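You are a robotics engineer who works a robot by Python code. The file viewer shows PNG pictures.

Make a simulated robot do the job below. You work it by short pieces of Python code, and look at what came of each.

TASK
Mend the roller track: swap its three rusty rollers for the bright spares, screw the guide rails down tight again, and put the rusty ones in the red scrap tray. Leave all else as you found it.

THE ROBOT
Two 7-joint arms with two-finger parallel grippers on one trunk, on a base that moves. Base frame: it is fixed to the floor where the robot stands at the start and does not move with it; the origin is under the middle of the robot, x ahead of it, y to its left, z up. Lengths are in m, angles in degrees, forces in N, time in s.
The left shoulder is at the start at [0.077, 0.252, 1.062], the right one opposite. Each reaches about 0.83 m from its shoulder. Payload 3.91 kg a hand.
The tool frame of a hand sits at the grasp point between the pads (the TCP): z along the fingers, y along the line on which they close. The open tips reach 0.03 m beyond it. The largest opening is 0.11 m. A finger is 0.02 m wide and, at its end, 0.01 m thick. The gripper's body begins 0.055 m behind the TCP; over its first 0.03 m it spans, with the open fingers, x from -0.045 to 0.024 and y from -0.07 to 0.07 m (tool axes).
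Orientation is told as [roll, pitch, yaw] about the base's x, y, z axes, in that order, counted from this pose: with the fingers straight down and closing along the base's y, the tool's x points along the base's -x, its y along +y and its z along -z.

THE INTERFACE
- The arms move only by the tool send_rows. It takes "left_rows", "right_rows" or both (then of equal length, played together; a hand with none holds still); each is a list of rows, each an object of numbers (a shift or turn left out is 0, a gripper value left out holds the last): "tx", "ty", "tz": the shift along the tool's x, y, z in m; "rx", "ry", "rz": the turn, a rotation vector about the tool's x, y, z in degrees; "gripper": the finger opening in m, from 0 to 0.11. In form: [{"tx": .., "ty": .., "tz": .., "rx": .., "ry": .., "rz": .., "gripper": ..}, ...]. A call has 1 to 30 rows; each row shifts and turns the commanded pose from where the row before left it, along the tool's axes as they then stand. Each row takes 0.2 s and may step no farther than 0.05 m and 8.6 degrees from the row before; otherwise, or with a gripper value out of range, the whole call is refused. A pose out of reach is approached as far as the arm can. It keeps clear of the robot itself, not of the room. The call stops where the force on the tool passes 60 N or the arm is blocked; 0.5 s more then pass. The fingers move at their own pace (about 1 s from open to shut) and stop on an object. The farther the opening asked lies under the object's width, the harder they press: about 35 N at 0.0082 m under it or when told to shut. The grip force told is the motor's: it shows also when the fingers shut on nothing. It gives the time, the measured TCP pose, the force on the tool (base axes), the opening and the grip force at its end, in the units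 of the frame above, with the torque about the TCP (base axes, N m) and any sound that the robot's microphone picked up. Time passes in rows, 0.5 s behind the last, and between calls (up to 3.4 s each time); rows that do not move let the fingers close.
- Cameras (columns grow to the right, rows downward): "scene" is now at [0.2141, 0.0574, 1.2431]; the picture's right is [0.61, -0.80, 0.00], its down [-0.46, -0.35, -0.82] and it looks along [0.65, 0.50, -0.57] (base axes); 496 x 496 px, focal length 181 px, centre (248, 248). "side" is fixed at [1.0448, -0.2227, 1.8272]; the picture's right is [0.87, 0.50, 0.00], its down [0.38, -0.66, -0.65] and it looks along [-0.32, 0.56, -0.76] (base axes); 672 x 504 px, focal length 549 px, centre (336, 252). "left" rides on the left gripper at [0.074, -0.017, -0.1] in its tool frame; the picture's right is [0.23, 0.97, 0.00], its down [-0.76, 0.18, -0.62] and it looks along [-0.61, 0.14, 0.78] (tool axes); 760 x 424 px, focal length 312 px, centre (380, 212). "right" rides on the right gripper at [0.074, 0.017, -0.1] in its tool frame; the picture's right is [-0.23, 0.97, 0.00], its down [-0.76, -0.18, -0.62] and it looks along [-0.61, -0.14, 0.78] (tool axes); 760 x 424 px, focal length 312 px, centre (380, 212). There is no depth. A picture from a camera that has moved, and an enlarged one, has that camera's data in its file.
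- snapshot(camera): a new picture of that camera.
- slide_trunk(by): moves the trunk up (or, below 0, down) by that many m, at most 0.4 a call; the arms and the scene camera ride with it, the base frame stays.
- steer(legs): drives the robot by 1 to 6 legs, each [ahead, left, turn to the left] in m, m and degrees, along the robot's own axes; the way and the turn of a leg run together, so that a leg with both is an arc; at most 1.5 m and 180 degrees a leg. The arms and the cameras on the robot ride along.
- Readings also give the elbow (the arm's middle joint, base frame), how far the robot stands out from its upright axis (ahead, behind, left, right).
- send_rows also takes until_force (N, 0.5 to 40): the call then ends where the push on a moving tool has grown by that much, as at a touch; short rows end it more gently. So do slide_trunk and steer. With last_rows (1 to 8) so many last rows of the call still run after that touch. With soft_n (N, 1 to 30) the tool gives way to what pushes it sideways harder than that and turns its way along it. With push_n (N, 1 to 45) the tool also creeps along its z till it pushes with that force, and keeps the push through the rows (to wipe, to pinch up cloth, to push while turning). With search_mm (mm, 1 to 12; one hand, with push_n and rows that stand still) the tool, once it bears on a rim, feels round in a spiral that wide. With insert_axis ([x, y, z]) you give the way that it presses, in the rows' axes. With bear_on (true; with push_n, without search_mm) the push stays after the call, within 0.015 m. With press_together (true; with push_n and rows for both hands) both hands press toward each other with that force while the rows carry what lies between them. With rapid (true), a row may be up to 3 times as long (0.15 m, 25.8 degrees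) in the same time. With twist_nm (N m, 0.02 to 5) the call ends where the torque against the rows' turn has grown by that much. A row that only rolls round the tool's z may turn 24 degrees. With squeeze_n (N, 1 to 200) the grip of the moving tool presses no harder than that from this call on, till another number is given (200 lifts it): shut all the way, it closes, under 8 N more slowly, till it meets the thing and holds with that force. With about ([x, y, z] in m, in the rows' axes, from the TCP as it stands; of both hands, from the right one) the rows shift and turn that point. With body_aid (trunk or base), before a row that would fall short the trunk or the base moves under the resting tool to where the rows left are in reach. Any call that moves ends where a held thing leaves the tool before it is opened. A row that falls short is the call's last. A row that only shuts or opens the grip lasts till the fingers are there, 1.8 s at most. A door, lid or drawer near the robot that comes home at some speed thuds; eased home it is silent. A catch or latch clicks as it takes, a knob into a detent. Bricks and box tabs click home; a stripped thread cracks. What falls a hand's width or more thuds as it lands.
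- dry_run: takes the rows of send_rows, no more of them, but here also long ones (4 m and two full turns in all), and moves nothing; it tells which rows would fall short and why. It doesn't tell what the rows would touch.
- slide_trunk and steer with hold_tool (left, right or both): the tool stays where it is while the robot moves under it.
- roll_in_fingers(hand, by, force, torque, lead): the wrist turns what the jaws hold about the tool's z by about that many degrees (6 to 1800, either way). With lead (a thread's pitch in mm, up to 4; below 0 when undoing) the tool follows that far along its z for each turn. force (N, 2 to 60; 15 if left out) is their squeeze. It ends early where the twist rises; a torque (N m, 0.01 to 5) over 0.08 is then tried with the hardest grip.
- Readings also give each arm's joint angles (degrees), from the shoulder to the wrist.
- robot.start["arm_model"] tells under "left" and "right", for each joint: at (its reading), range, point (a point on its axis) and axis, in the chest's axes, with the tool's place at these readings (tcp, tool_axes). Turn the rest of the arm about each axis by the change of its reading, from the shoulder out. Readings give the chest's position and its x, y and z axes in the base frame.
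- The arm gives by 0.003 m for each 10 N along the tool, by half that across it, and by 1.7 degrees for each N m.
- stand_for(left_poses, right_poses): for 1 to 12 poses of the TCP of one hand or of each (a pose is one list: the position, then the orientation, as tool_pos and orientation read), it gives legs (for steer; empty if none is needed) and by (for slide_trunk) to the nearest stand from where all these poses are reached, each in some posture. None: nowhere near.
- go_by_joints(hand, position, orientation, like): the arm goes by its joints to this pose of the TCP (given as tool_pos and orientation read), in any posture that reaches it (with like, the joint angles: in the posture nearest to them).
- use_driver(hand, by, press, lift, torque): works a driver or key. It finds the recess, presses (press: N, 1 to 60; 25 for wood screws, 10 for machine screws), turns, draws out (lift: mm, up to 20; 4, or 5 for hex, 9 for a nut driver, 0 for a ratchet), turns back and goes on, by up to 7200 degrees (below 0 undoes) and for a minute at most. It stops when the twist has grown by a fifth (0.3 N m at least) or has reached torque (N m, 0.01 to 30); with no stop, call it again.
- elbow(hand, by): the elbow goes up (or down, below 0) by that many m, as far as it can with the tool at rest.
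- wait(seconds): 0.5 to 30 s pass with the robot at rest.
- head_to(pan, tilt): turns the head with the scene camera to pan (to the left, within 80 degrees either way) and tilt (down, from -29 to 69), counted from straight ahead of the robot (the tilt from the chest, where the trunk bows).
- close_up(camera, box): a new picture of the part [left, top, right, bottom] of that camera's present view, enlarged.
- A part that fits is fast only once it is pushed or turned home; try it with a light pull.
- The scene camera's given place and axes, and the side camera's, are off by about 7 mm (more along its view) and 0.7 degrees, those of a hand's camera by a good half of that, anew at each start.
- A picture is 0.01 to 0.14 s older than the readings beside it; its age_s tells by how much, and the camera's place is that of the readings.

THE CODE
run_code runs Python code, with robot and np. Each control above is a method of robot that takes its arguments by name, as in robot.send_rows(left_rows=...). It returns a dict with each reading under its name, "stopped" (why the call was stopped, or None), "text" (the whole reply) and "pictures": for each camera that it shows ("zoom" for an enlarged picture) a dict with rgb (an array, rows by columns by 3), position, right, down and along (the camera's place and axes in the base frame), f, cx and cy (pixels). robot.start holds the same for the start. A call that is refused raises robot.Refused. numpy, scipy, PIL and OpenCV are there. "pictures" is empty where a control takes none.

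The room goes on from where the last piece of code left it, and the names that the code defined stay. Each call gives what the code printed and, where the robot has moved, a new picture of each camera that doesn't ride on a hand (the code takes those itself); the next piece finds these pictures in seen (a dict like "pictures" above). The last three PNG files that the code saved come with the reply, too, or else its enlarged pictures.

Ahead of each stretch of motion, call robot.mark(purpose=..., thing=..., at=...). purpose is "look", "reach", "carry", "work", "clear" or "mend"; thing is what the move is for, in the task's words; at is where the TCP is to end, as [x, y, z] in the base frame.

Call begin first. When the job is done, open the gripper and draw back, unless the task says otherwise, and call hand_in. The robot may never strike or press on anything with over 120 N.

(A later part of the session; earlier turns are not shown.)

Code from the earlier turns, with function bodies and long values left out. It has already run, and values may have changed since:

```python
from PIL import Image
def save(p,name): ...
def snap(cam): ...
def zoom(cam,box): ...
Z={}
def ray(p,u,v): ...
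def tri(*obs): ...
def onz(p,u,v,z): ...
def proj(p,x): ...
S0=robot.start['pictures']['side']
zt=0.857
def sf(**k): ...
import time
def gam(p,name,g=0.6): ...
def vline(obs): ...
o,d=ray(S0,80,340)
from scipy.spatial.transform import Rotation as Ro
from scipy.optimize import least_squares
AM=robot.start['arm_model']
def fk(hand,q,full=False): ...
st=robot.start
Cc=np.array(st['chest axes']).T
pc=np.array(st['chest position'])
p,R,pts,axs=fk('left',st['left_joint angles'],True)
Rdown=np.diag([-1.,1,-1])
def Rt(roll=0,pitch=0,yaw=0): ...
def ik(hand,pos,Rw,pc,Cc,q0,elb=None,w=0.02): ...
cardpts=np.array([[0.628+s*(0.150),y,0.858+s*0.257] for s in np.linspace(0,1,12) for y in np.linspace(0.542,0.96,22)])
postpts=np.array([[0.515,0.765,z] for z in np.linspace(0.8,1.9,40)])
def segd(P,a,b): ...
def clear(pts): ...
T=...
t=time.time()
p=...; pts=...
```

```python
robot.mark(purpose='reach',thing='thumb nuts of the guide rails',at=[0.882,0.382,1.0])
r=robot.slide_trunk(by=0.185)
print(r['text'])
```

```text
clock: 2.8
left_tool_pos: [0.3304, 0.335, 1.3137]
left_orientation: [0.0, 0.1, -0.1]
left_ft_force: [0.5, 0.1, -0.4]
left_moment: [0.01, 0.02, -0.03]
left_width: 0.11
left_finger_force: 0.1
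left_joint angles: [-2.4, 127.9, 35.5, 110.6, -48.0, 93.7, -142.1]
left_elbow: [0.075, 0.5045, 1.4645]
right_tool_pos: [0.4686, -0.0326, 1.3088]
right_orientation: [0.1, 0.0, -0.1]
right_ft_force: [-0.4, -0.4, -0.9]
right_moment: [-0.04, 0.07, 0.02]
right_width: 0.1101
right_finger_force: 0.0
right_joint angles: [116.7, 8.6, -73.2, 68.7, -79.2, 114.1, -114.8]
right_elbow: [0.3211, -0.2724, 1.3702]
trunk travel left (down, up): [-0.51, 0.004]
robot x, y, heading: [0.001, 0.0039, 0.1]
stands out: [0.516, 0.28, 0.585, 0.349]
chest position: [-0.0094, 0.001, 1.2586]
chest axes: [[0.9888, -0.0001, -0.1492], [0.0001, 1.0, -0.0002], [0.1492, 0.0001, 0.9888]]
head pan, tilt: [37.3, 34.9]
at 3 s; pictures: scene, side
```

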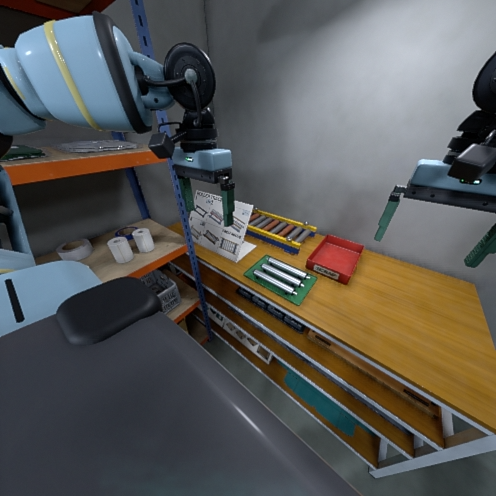

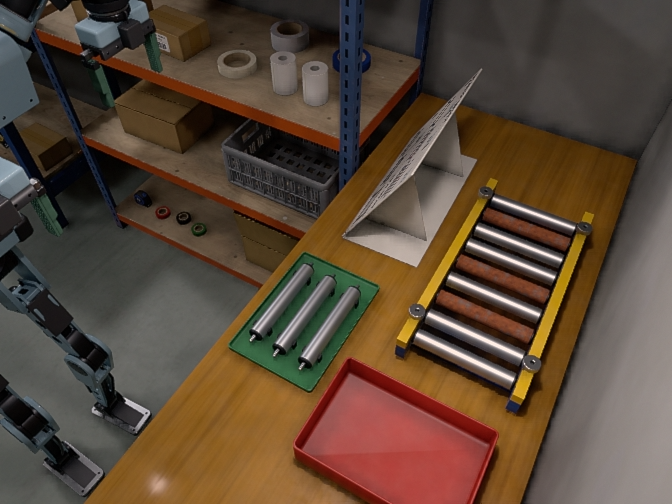

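```python
Z['rob']=zoom('side',[0,150,260,504]); gam(Z['rob'],'a.png',0.7)
Z['rob2']=zoom('scene',[0,0,260,340]); gam(Z['rob2'],'b.png',0.7)
Z['rob3']=zoom('scene',[170,170,400,400]); gam(Z['rob3'],'c.png',0.7)
C1=seen['scene']; print({a:b for a,b in C1.items() if a!='rgb'})
for n,p in T.items(): print(n,sf(left_poses=[p[0]+[0,0,p[1]]]).replace('\n',' '))
```

```text
{'position': array([0.095 , 0.0576, 1.4509]), 'right': array([ 0.6056, -0.7957, -0.0006]), 'down': array([-0.4568, -0.347 , -0.8191]), 'along': array([ 0.6516,  0.4964, -0.5737]), 'f': 181.3, 'cx': 248.0, 'cy': 248.0, 'age_s': 0.12}
NR legs: [[0.225, 0.075, 0.0], [0.0, 0.0, -30.0]] by: -0.1
FR legs: None by: None
NL legs: [[0.225, 0.375, 0.0], [0.0, 0.0, -30.0]] by: -0.1
FL legs: None by: None
rail legs: [[0.225, 0.225, 0.0], [0.0, 0.0, -30.0]] by: -0.1
park legs: [[0.225, 0.15, 0.0], [0.0, 0.0, -15.0]] by: -0.1
spare legs: [[0.15, 0.0, 0.0]] by: -0.1
scrap legs: [[0.225, 0.0, 0.0], [0.0, 0.0, -60.0]] by: -0.1
r8 legs: [[0.225, 0.45, 0.0], [0.0, 0.0, -60.0]] by: -0.1
at 3 s; pictures: scene, side, a.png, b.png, c.png
```

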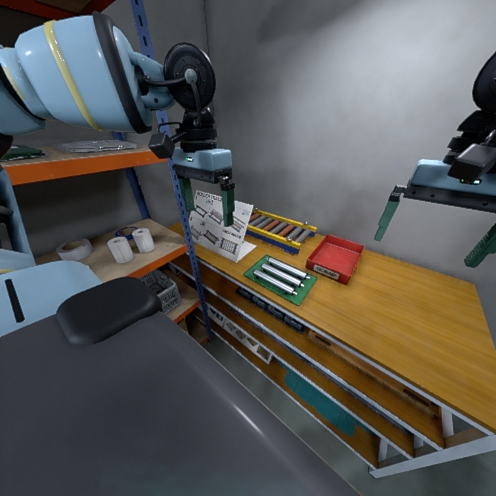

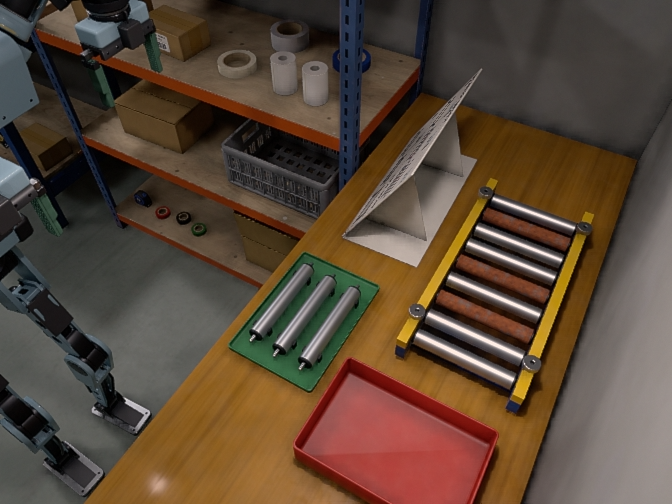

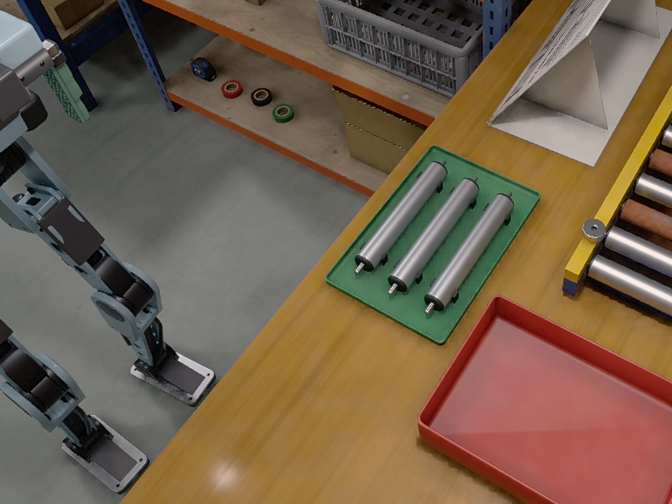

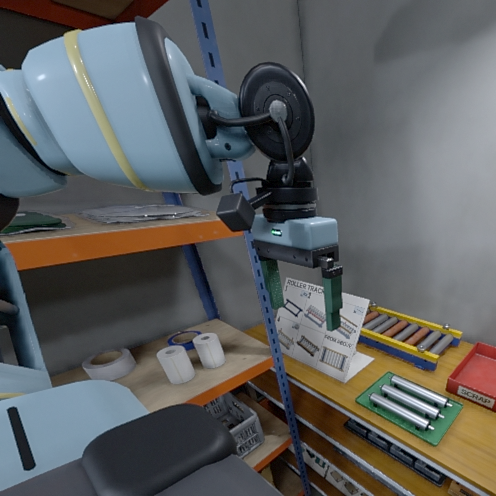

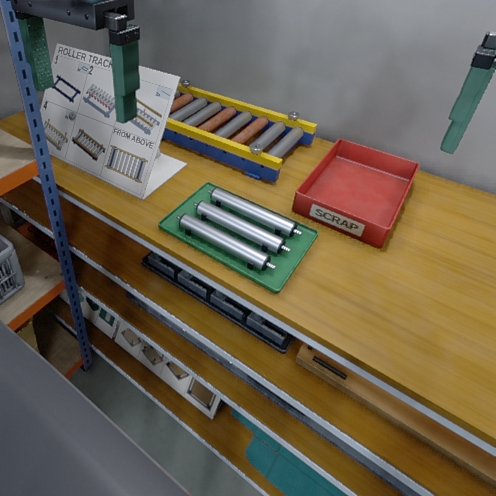

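```python
Z['card2']=zoom('scene',[183,185,265,267]); save(Z['card2'],'a.png')
print('post foot',onz(Z['rob3'],86,369,0.0), onz(Z['rob'],173,108,0.0))
for n,(u,v) in dict(a=(0,243),b=(225,213)).items():
    o,d=ray(Z['rob2'],u,v); print('upper shelf',o+d*(0.75-o[1])/d[1])
for n,(u,v) in dict(a=(40,30),b=(330,139)).items(): print('mid shelf front',onz(S0,u,v,0.945))
print('bench leg foot',onz(C1,374,474,0.0),'bench corner',onz(C1,496,440,zt))
for (u,v) in [(90,345),(265,492)]:
    for z in (0.05,0.1,0.15): print('low shelf edge',z,onz(Z['rob3'],u,v,z))
for (u,v) in [(40,180),(490,470)]: print('top edge',onz(Z['rob3'],u,v,zt))
```

```text
post foot [0.5176 0.766  0.    ] [-0.6491  0.7758  0.    ]
upper shelf [0.1062 0.75   1.3694]
upper shelf [0.4686 0.75   1.3804]
mid shelf front [-0.6148  0.768   0.945 ]
mid shelf front [0.4723 0.7488 0.945 ]
bench leg foot [ 0.5526 -0.3873  0.    ] bench corner [ 0.5053 -0.3376  0.857 ]
low shelf edge 0.05 [0.5756 0.7975 0.05  ]
low shelf edge 0.1 [0.5584 0.7711 0.1   ]
low shelf edge 0.15 [0.5413 0.7447 0.15  ]
low shelf edge 0.05 [0.5684 0.0709 0.05  ]
low shelf edge 0.1 [0.5515 0.0705 0.1   ]
low shelf edge 0.15 [0.5346 0.07   0.15  ]
top edge [0.531  0.7991 0.857 ]
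top edge [ 0.4875 -0.1524  0.857 ]
at 3 s; pictures: a.png
```

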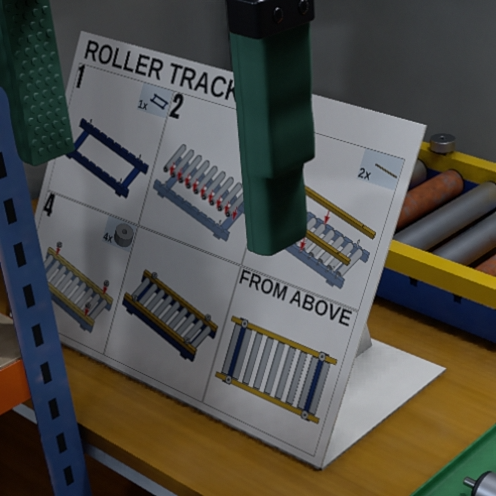

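```python
robot.mark(purpose='reach',thing='thumb nuts of the guide rails',at=[0.77,0.27,1.31])
r=robot.steer(legs=[[0.112,0.263,-62]])
print(r['stopped'],r['robot x, y, heading'],r['stands out'],r['left_tool_pos'])
```

```text
None [0.2222, 0.1561, -64.6] [0.516, 0.28, 0.586, 0.349] [0.6642, 0.0047, 1.3157]
at 6 s; pictures: scene, side
```

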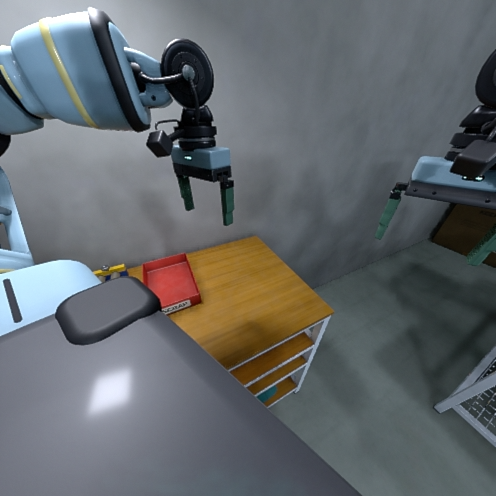

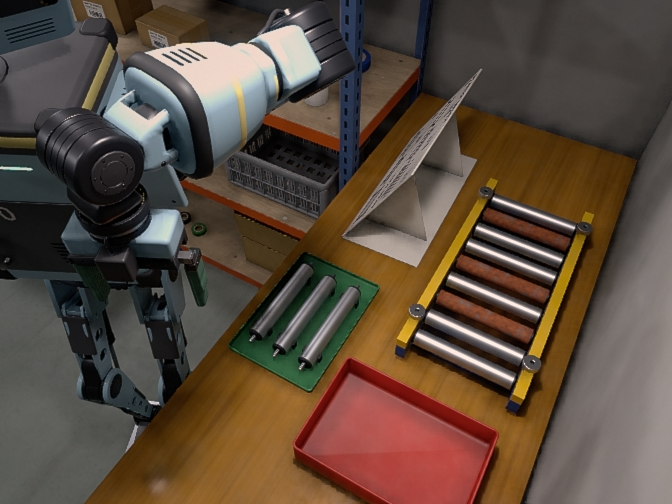

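```python
Z['rob']=zoom('side',[0,130,300,480]); gam(Z['rob'],'a.png',0.7)
S=seen['side']
from PIL import ImageDraw
def overlay(p,lines,name,g=0.8,scale=1):
    im=Image.fromarray((255*(p['rgb']/255.)**g).astype(np.uint8))
    if scale!=1: im=im.resize((im.width*scale,im.height*scale),Image.LANCZOS)
    d=ImageDraw.Draw(im)
    for pts,c in lines:
        uv=[tuple(proj(p,x)*scale) for x in pts]
        if len(uv)==1: u,v=uv[0]; d.line([u-4,v,u+4,v],fill=c); d.line([u,v-4,u,v+4],fill=c)
        else: d.line(uv,fill=c)
    im.save(name)
bx,by,th=r['robot x, y, heading'];Cw=Ro.from_euler('z',th,degrees=True).as_matrix();b0=np.array([bx,by,0])
def box(x0,x1,y0,y1,z): return [b0+Cw@np.array(v) for v in [(x0,y0,z),(x1,y0,z),(x1,y1,z),(x0,y1,z),(x0,y0,z)]]
overlay(Z['rob'],[(box(-.1,.1,-.16,.16,0.02),'red'),(box(-.1,.1,-.18,.18,0.45),'lime'),(box(-.1,.1,-.18,.18,0.857),'yellow')],'b.png')
```

```text
at 6 s; pictures: a.png, b.png
```

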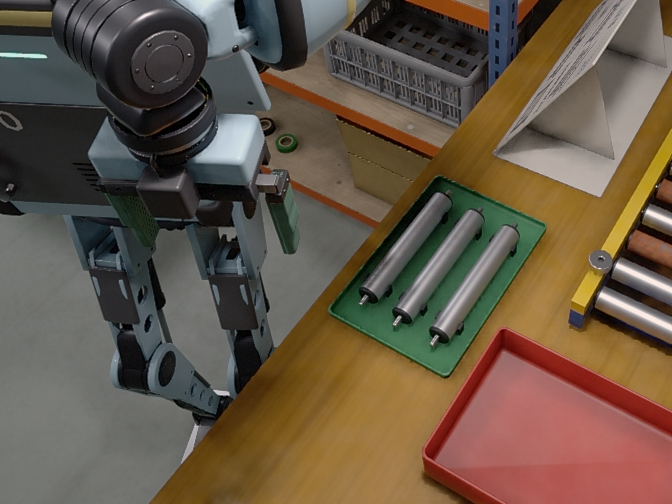

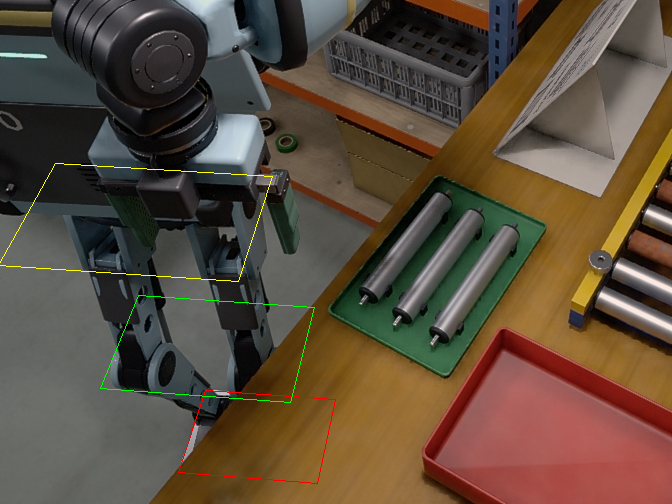

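```python
def loc(p,u,v,axis,val):
    o,d=ray(p,u,v);ol=Cw.T@(o-b0);dl=Cw.T@d;return ol+dl*(val-ol[axis])/dl[axis]
for xv in (0.08,0.12,0.16): print('torso bottom',loc(Z['rob'],100,217,0,xv),loc(Z['rob'],185,228,0,xv))
for yv in (0.22,0.26,0.3): print('shoulder cover',loc(Z['rob'],268,108,1,yv))
for yv in (0.1,0.13): print('knee',loc(Z['rob'],245,385,1,yv),loc(Z['rob'],132,388,1,-yv))
```

```text
torso bottom [0.08   0.0079 0.9667] [0.08   0.1226 0.9532]
torso bottom [0.12   0.0451 1.0226] [0.12   0.1524 1.01  ]
torso bottom [0.16   0.0824 1.0786] [0.16   0.1822 1.0669]
shoulder cover [-0.0681  0.22    1.0452]
shoulder cover [0.0165 0.26   1.1319]
shoulder cover [0.1012 0.3    1.2186]
knee [0.0901 0.1    0.4868] [ 0.1134 -0.1     0.4916]
knee [0.1279 0.13   0.5705] [ 0.0877 -0.13    0.4328]
at 6 s; pictures: none, as the robot has not moved
```

```python
d=Cw.T@np.array([0.325-bx,0.395-by,0])
r=robot.steer(legs=[[float(d[0]),float(d[1]),0]])
print(r['text'])
```

```text
clock: 12.3
left_tool_pos: [0.7131, 0.1095, 1.3149]
left_orientation: [0.0, -0.2, -64.6]
left_ft_force: [-0.2, 0.7, 0.3]
left_moment: [-0.01, 0.03, 0.0]
left_width: 0.11
left_finger_force: 0.0
left_joint angles: [-2.3, 127.8, 35.6, 110.7, -48.0, 93.8, -142.1]
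left_elbow: [0.7535, 0.4115, 1.4644]
right_tool_pos: [0.439, -0.1739, 1.3095]
right_orientation: [0.2, 0.0, -64.7]
right_ft_force: [0.1, -0.6, 0.1]
right_moment: [-0.01, 0.02, -0.04]
right_width: 0.1101
right_finger_force: 0.0
right_joint angles: [116.8, 8.6, -73.2, 68.5, -79.1, 114.2, -114.9]
right_elbow: [0.162, -0.1474, 1.3673]
trunk travel left (down, up): [-0.508, 0.006]
robot x, y, heading: [0.2708, 0.2631, -64.5]
stands out: [0.515, 0.28, 0.585, 0.349]
chest position: [0.2647, 0.2726, 1.2586]
chest axes: [[0.4244, -0.8934, -0.1474], [0.9032, 0.4291, 0.0], [0.0632, -0.1331, 0.9891]]
head pan, tilt: [37.3, 34.9]
stops so far: 1
stopped in leg 1: the robot was blocked (the scanner: something stands in the base's way); the commanded pose is now the measured one
at 12 s; pictures: scene, side
```

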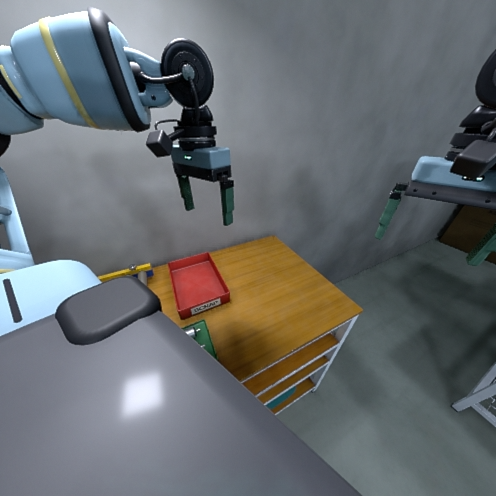

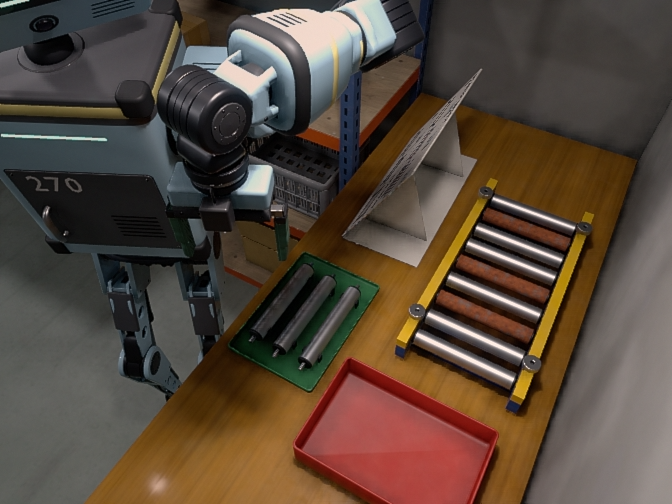

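```python
bx,by,th=r['robot x, y, heading'];Cw=Ro.from_euler('z',th,degrees=True).as_matrix();b0=np.array([bx,by,0])
Z['rob']=zoom('side',[100,0,300,150]); gam(Z['rob'],'a.png',0.7)
for (u,v) in [(226,47),(185,46),(222,72)]:
    print(loc(S0,u,v,0,-0.27),loc(S0,u,v,0,-0.2),loc(S0,u,v,0,-0.1))
```

```text
[-0.27    0.1835  1.234 ] [-0.2     0.2041  1.2739] [-0.1     0.2335  1.3308]
[-0.27    0.0968  1.2327] [-0.2     0.1232  1.2726] [-0.1     0.1609  1.3297]
[-0.27    0.1657  1.1754] [-0.2     0.1875  1.2192] [-0.1     0.2186  1.2818]
at 12 s; pictures: a.png
```

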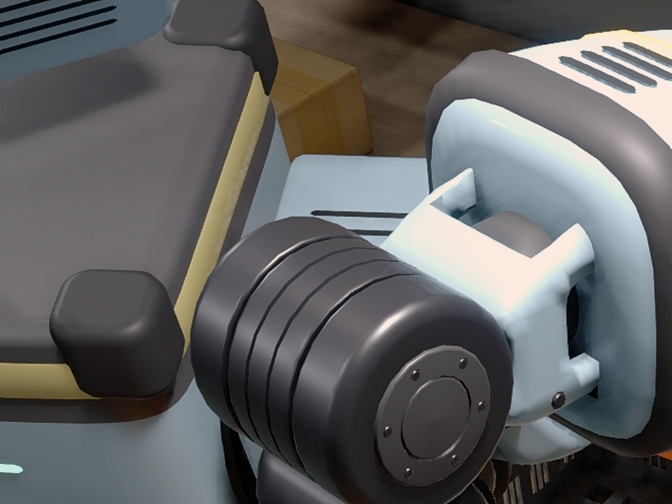

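```python
robot.mark(purpose='reach',thing='thumb nuts of the guide rails',at=[0.71,0.245,1.315])
d=Cw.T@np.array([0.267-bx,0.40-by,0])
r=robot.steer(legs=[[float(d[0]),float(d[1]),0]])
print(r['text'])
```

```text
clock: 14.2
left_tool_pos: [0.7086, 0.2439, 1.315]
left_orientation: [0.0, -0.1, -64.4]
left_ft_force: [0.6, 0.4, -0.9]
left_moment: [0.0, 0.01, 0.0]
left_width: 0.11
left_finger_force: 0.0
left_joint angles: [-2.3, 127.8, 35.6, 110.7, -48.0, 93.8, -142.1]
left_elbow: [0.7549, 0.5481, 1.465]
right_tool_pos: [0.4383, -0.0396, 1.3088]
right_orientation: [0.1, 0.1, -64.4]
right_ft_force: [0.3, 0.0, 0.4]
right_moment: [0.01, -0.02, -0.01]
right_width: 0.1101
right_finger_force: 0.0
right_joint angles: [116.7, 8.6, -73.2, 68.5, -79.1, 114.2, -114.9]
right_elbow: [0.1582, -0.0123, 1.3681]
trunk travel left (down, up): [-0.508, 0.006]
robot x, y, heading: [0.2652, 0.4, -64.3]
stands out: [0.516, 0.28, 0.585, 0.349]
chest position: [0.2603, 0.4063, 1.2571]
chest axes: [[0.4275, -0.8918, -0.1481], [0.9018, 0.4322, 0.0002], [0.0638, -0.1336, 0.989]]
head pan, tilt: [37.3, 34.9]
stops so far: 1
at 14 s; pictures: scene, side
```

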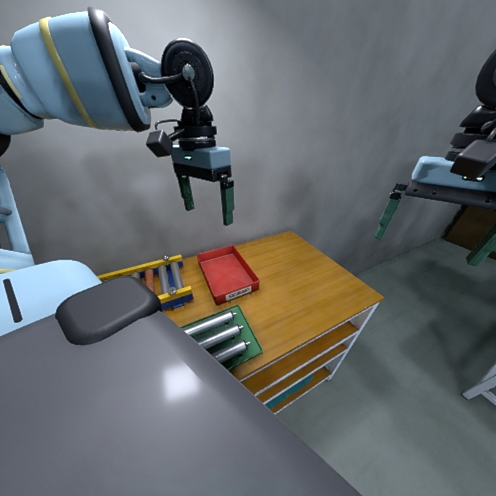

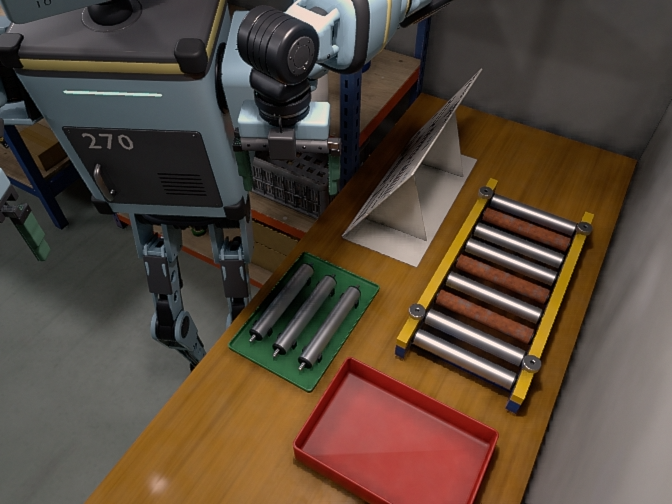

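```python
ST=r
def pose(r=None):
    r=r or ST
    return np.array(r['left_tool_pos']),Rt(*r['left_orientation'])
def chest(r=None):
    r=r or ST
    C=np.array(r['chest axes']).T; U,_,V=np.linalg.svd(C)
    return np.array(r['chest position']),U@V
def rpy(R): return Ro.from_matrix(R@Rdown.T).as_euler('xyz',degrees=True)
pw,Cw=chest()
print('shoulder',Cw@np.array([0.02,0.252,0])+pw)
def Rlean(yaw,lean):
    # camera side (tool +x) points to azimuth yaw+180; lean>0: fingers point toward that azimuth
    return Rt(yaw=yaw)@Ro.from_euler('y',lean,degrees=True).as_matrix()
print(Rlean(180,30))
T={'NR':([0.882,0.382,0.955],Rt(yaw=180)),'FR':([1.105,0.381,0.95],Rlean(170,30)),'NL':([0.883,0.761,0.955],Rt(yaw=180)),'FL':([1.105,0.761,0.95],Rlean(200,30)),
'rail':([0.882,0.57,0.934],Rt(yaw=90)),'railF':([1.111,0.57,0.934],Rt(yaw=90)),'rail-':([0.882,0.57,0.934],Rt(yaw=-90)),'railF-':([1.111,0.57,0.934],Rt(yaw=-90)),'park':([0.84,0.15,0.94],Rt(yaw=90)),'spare':([0.62,0.31,0.90],Rt(yaw=90)),'spare-':([0.62,0.31,0.90],Rt(yaw=-90)),'scrap':([0.95,0.17,0.91],Rt(yaw=180)),'r8':([0.996,0.72,0.915],Rt(yaw=180)),'nutpark':([0.7,0.1,0.89],Rt(yaw=180))}
for n,(p,R) in T.items():
    q,e,pts=ik('left',p,R,pw,Cw,np.array([-2,127,0,100,-48,40,0.]),elb=np.array([0.75,0.55,1.5]),w=0.01)
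    print(n,q.round(0),round(e,4),pts[3].round(2),clear(pts))
```

```text
shoulder [0.4961 0.4974 1.2542]
[[ 0.866 -0.     0.5  ]
 [-0.    -1.    -0.   ]
 [ 0.5    0.    -0.866]]
NR [-21. 128. -28. 110. -56.  27.  63.] 0.0 [0.79 0.51 1.41] [np.float64(0.18), np.float64(0.267)]
FR [-42. 121. -16.  75. -73.  14.  60.] 0.0 [0.82 0.49 1.34] [np.float64(0.199), np.float64(0.268)]
NL [ -3. 120. -98.  94.  36.  32. -61.] 0.0 [0.78 0.61 1.39] [np.float64(0.109), np.float64(0.242)]
FL [-16. 106. -75.  59.  34.  17. -29.] 0.0 [0.81 0.61 1.31] [np.float64(0.161), np.float64(0.245)]
rail [-11. 127. -65. 111.  -4.  13. -97.] 0.0 [0.78 0.56 1.42] [np.float64(0.102), np.float64(0.259)]
railF [ 100.   80. -146.   31.  -40.   65.  -86.] 0.0 [0.82 0.57 1.23] [np.float64(0.119), np.float64(0.257)]
rail- [-11. 127. -65. 111.  -3.  13.  82.] 0.0 [0.78 0.56 1.42] [np.float64(0.102), np.float64(0.259)]
railF- [-65. 105.  -0.  35. -18.  61.  89.] 0.0035 [0.83 0.55 1.25] [np.float64(0.135), np.float64(0.26)]
park [-56. 138.  22.  87. -60.  44.  -5.] 0.0 [0.79 0.37 1.34] [np.float64(0.247), np.float64(0.268)]
spare [ -58.  134.   18.  140. -127.   44.   74.] 0.0 [0.8  0.39 1.32] [np.float64(0.222), np.float64(0.268)]
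spare- [-58. 134.  18. 140.  53. -44.  73.] 0.0 [0.8  0.39 1.32] [np.float64(0.222), np.float64(0.268)]
scrap [-65. 146.   3.  62. -18.  43.  46.] 0.0009 [0.78 0.33 1.3 ] [np.float64(0.249), np.float64(0.268)]
r8 [-15. 108. -76.  67.  15.  41. -33.] 0.0 [0.81 0.61 1.32] [np.float64(0.156), np.float64(0.246)]
nutpark [-65. 146.  34.  98. -79.  42. 116.] 0.0164 [0.77 0.32 1.31] [np.float64(0.258), np.float64(0.268)]
at 14 s; pictures: none, as the robot has not moved
```

```python
from scipy.spatial.transform import Slerp
LOG=[]
def rows_from(poses,p0,R0):
    rows=[];p,R=p0,R0
    for (p1,R1,g) in poses:
        t=R.T@(p1-p);rv=Ro.from_matrix(R.T@R1).as_rotvec(degrees=True)
        row=dict(tx=float(t[0]),ty=float(t[1]),tz=float(t[2]),rx=float(rv[0]),ry=float(rv[1]),rz=float(rv[2]))
        if g is not None: row['gripper']=float(g)
        rows.append(row);p,R=p1,R1
    return rows
def plan(wps,v=0.04,w=8.0,blend=0.03,start=None,ease=True):
    """wps: list of (pos,R or None,grip or None). returns sampled poses"""
    p0,R0=start or CMD
    P=[np.array(p0,float)];Rs=[R0];G=[None]
    for wp in wps:
        P.append(np.array(wp[0],float));Rs.append(Rs[-1] if len(wp)<2 or wp[1] is None else wp[1]);G.append(wp[2] if len(wp)>2 else None)
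    P=np.array(P);n=len(P)-1
    rot=Ro.from_matrix(Rs);sl=Slerp(np.arange(n+1),rot)
    L=np.linalg.norm(np.diff(P,axis=0),axis=1)
    us=np.linspace(0,n,200*n+1)
    def pos(u):
        i=min(int(u),n-1);return P[i]+(P[i+1]-P[i])*(u-i)
    X=np.array([pos(u) for u in us])
    for k in range(1,n):
        b=min(blend,0.45*L[k-1],0.45*L[k])
        if b<1e-4: continue
        u0=k-b/L[k-1];u1=k+b/L[k];A=pos(u0);B=pos(u1)
        for j,u in enumerate(us):
            if u0<u<u1:
                s=0.5*(u-u0)/(k-u0) if u<k else 0.5+0.5*(u-k)/(u1-k)
                X[j]=(1-s)**2*A+2*s*(1-s)*P[k]+s*s*B
    RR=sl(us)
    da=np.degrees((RR[:-1].inv()*RR[1:]).magnitude())
    c=np.concatenate([[0],np.cumsum(np.maximum(np.linalg.norm(np.diff(X,axis=0),axis=1)/v,da/w)+1e-9)])
    tot=c[-1]
    if ease:
        N=max(2,int(np.ceil(tot+1.7)))
        wt=np.ones(N)
        if N>=4: wt[0]=0.45;wt[1]=0.85;wt[-1]=0.3;wt[-2]=0.7
        elif N==3: wt[:]=[0.7,1,0.5]
    else:
        N=max(1,int(np.ceil(tot)));wt=np.ones(N)
    s=np.cumsum(wt)/wt.sum()*tot
    out=[]
    for si in s:
        u=float(np.clip(np.interp(si,c,us),0,n));x=np.array([np.interp(u,us,X[:,a]) for a in range(3)])
        seg=min(n,int(np.ceil(u-1e-6)));gs=[g for g in G[:seg+1] if g is not None]
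        out.append((x,sl(u).as_matrix(),gs[-1] if gs else None))
    out[-1]=(P[-1],Rs[-1],out[-1][2])
    return out
def show(r=None):
    r=r or ST
    print('t',r['clock'],'tcp',r['left_tool_pos'],r['left_orientation'],'F',r['left_ft_force'],'M',r['left_moment'],'w',r['left_width'],'gf',r['left_finger_force'])
    print('  q',r['left_joint angles'],'elb',r['left_elbow'],'chest',r['chest position'],'stopped:',r['stopped'])
    extra=[l for l in r['text'].split('\n') if not any(l.startswith(k) for k in ('clock','left_','right_','trunk travel','robot x','stands out','chest','head pan','stops so far','at '))]
    if extra: print('  ',extra)
def run(poses,quiet=False,**k):
    global ST,CMD
    for i in range(0,len(poses),30):
        part=poses[i:i+30]
        r=robot.send_rows(left_rows=rows_from(part,*CMD),**k);ST=r;LOG.append({a:b for a,b in r.items() if a!='pictures'})
        if r['stopped']: CMD=pose(r);break
        CMD=(part[-1][0].copy(),part[-1][1].copy())
    if not quiet: show(r)
    return r
def dry(poses):
    idx=np.unique(np.linspace(0,len(poses)-1,min(30,len(poses))).round().astype(int))
    return robot.dry_run(left_rows=rows_from([poses[i] for i in idx],*CMD))['text']
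CMD=pose()
pl=plan([([0.80,0.31,1.24],Rt(yaw=15),0.06),([0.882,0.37,1.12],Rt(yaw=90))])
print(len(pl),dry(pl))
```

```text
22 every row is in reach
at 14 s; pictures: scene, side
```

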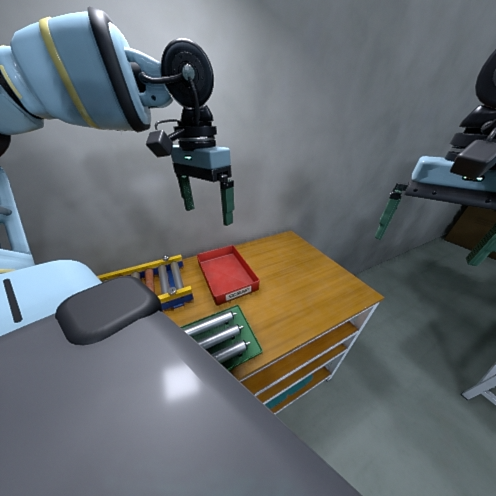

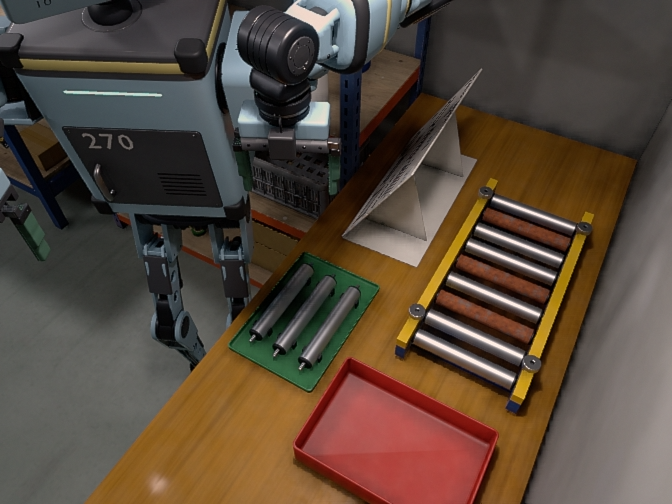

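```python
Z['d1']=zoom('scene',[130,235,210,315]); save(Z['d1'],'a.png')
Z['d2']=zoom('scene',[180,295,265,380]); save(Z['d2'],'b.png')
robot.mark(purpose='reach',thing='near right thumb nut of the guide rail',at=[0.882,0.382,0.955])
run(pl)
H={}
H['a']=snap('left'); save(H['a'],'c.png')
```

```text
t 19.0 tcp [0.8815, 0.3714, 1.1204] [0.1, 0.0, 90.2] F [0.3, 0.5, 0.1] M [0.02, -0.01, -0.02] w 0.0607 gf 0.0
  q [21.3, 120.1, -28.5, 111.5, -65.8, 68.5, -19.6] elb [0.7587, 0.6325, 1.411] chest [0.2613, 0.4074, 1.2582] stopped: None
   ["left joints allow a turn about the tool's z of: [150.0, -210.0]"]
at 19 s; pictures: scene, side, a.png, b.png, c.png
```

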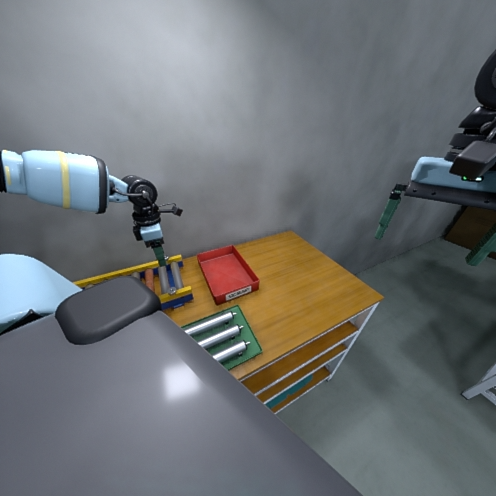

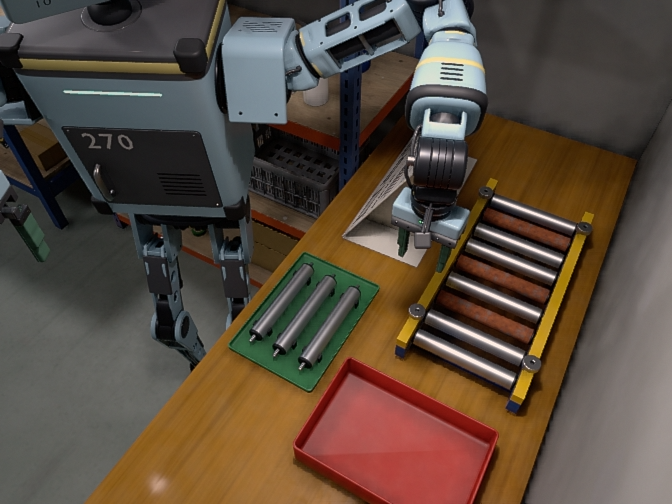

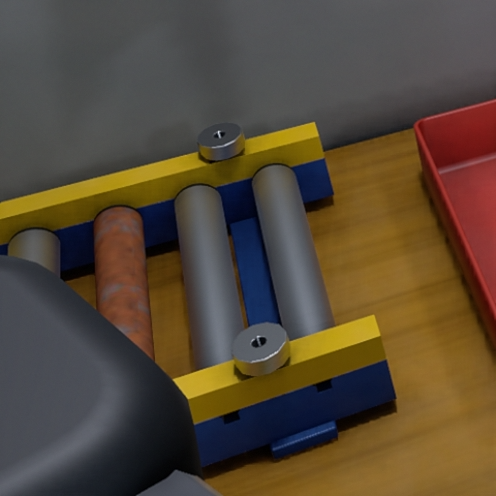

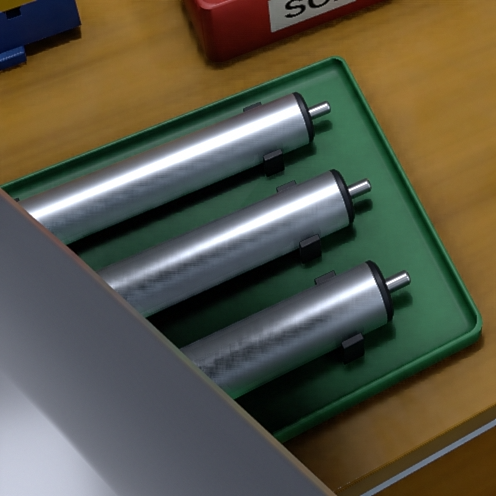

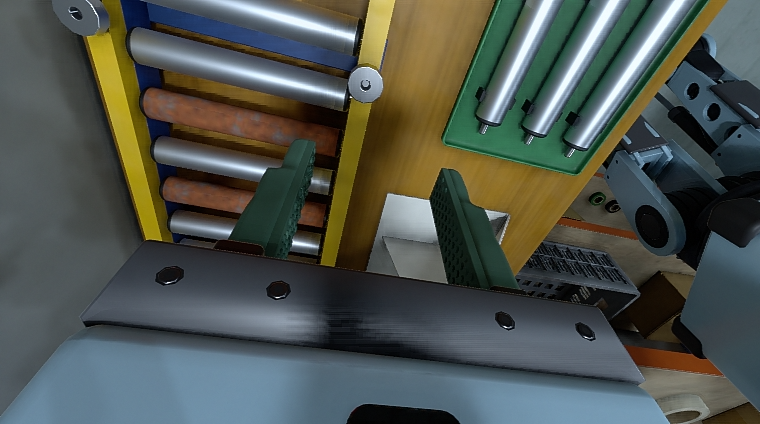

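```python
def camtool(p,r=None):
    t,R=pose(r); return R.T@(p['position']-t),R.T@np.array([p['right'],p['down'],p['along']]).T
print(camtool(H['a']))
H['a']['st']=ST
def hz(box,name):
    p=zoom('left',box);p['st']=ST;save(p,name);return p
H['a1']=hz([270,55,470,205],'a.png')
H['a2']=hz([40,0,200,120],'b.png')
H['a3']=hz([430,70,620,190],'c.png')
t,R=pose()
w=ST['left_width']/2
for s in (-1,1):
    for x in (-0.01,0.01): print(s,x,proj(H['a1'],t+R@np.array([x,s*w,0.03])))
print(onz(H['a'],366,84,0.9395),onz(H['a'],75,12,0.9395))
print({k:H['a1'][k] for k in ('f','cx','cy')})
```

```text
(array([ 0.0742, -0.0173, -0.0999]), array([[ 0.2273, -0.7607, -0.6079],
       [ 0.9738,  0.1775,  0.1417],
       [ 0.0001, -0.6243,  0.7811]]))
-1 -0.01 [221.7849 330.1387]
-1 0.01 [234.3785 223.2849]
1 -0.01 [559.2425 395.9599]
1 0.01 [598.9641 300.7833]
[0.8916 0.3802 0.9395] [1.1176 0.3795 0.9395]
{'f': 882.9, 'cx': 408.3, 'cy': 443.8}
at 19 s; pictures: a.png, b.png, c.png
```

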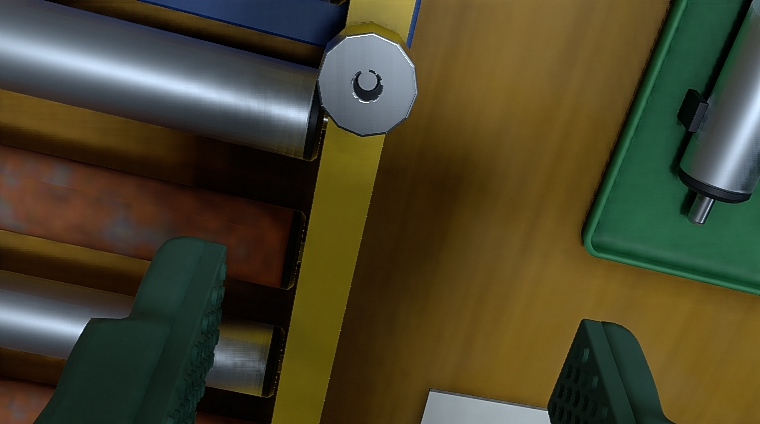

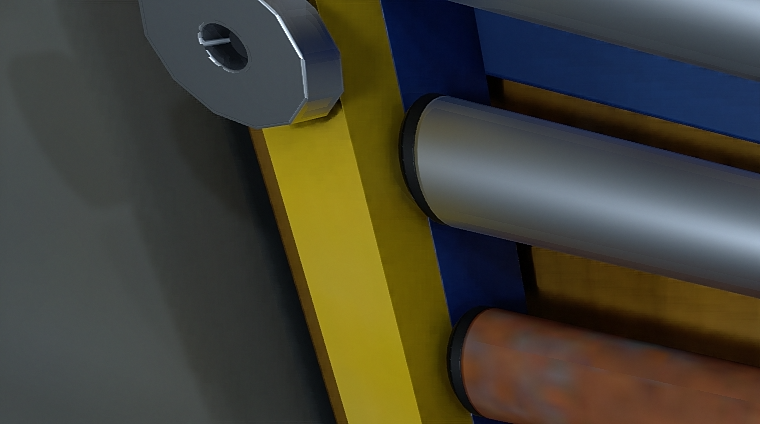

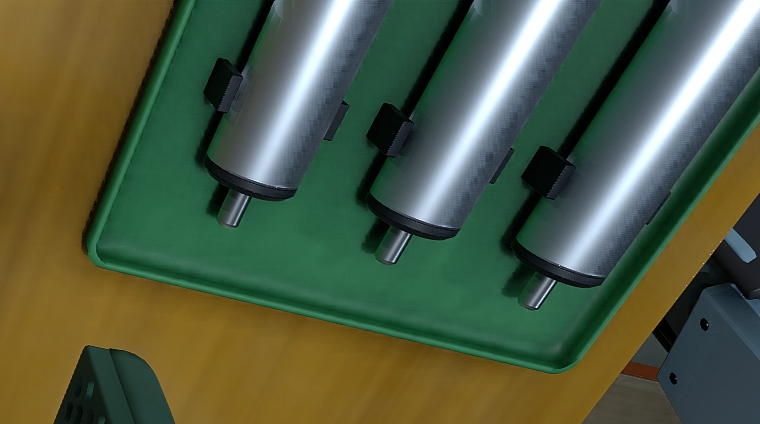

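```python
H['a4']=hz([130,120,630,350],'x.png')
run(plan([([0.887,0.382,1.0],Rt(yaw=90))]))
H['b']=snap('left');H['b']['st']=ST; save(H['b'],'a.png')
H['b1']=hz([270,65,470,205],'b.png')
H['b2']=hz([130,200,630,380],'c.png')
```

```text
t 20.3 tcp [0.8884, 0.3842, 1.0002] [0.1, -0.1, 90.1] F [-0.6, -0.5, 0.6] M [0.02, 0.04, 0.02] w 0.0607 gf 0.1
  q [14.1, 110.5, -36.3, 110.8, -78.8, 55.9, -15.9] elb [0.7907, 0.6219, 1.3553] chest [0.2614, 0.4073, 1.2582] stopped: None
   ["left joints allow a turn about the tool's z of: [150.0, -240.0]"]
at 20 s; pictures: scene, side, a.png, b.png, c.png
```

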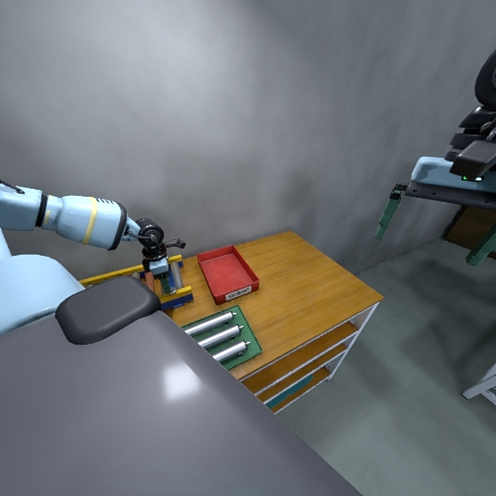

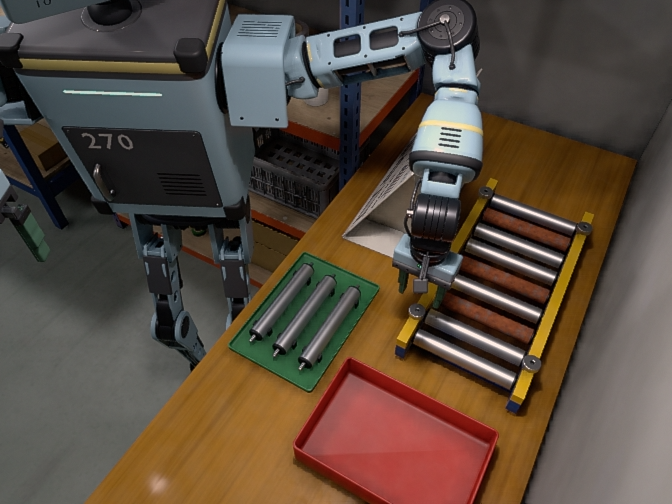

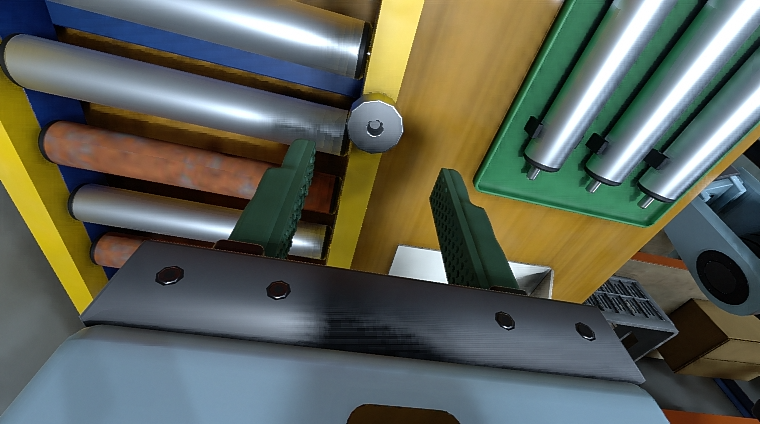

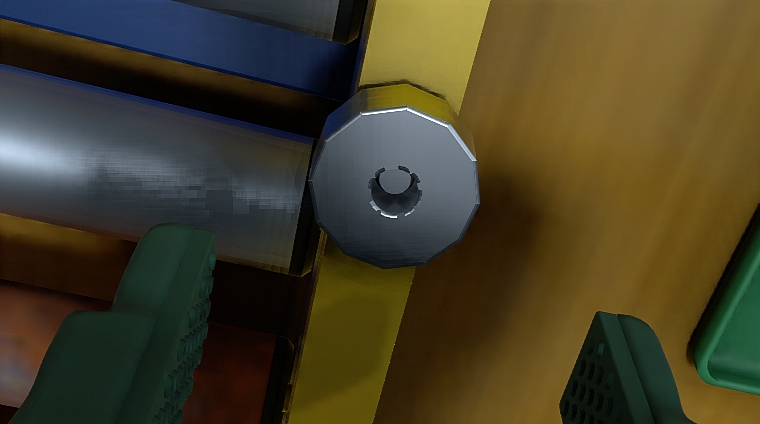

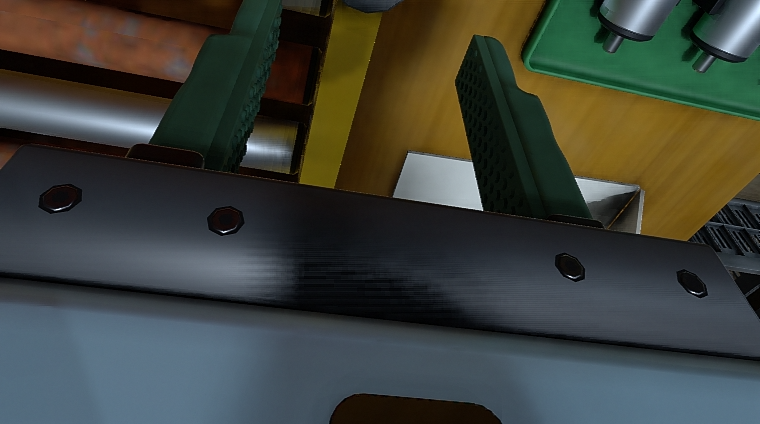

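```python
def orth(M):
    U,_,V=np.linalg.svd(M);return U@V
def Rcam(p): return orth(np.array([p['right'],p['down'],p['along']]).T)
az=np.radians(13.14);til=np.radians(38.65)
MT=np.array([0.076*np.cos(az),-0.076*np.sin(az),-0.1])
_r=np.array([np.sin(az),np.cos(az),0]);_a=np.array([-np.cos(az)*np.sin(til),np.sin(az)*np.sin(til),np.cos(til)])
MR=np.array([_r,np.cross(_a,_r),_a]).T
def tcp_of(p):
    R=Rcam(p)@MR.T;return p['position']-R@MT,R
for n,p in (('start',robot.start['pictures']['left']),('a',H['a']),('b',H['b'])):
    t,R=tcp_of(p);print(n,t,rpy(R))
print(CMD[0])
H['b3']=hz([480,110,700,240],'a.png')
Z['e1']=zoom('side',[385,255,465,335]);save(Z['e1'],'b.png')
Z['e2']=zoom('scene',[135,235,195,295]);save(Z['e2'],'c.png')
```

```text
start [0.3292 0.334  1.1323] [-0.0818  0.0642  0.0422]
a [0.8815 0.3712 1.1203] [ 0.0893  0.0185 90.1948]
b [0.8857 0.3846 1.0004] [ 0.1211  0.017  90.1307]
[0.887 0.382 1.   ]
at 20 s; pictures: a.png, b.png, c.png
```

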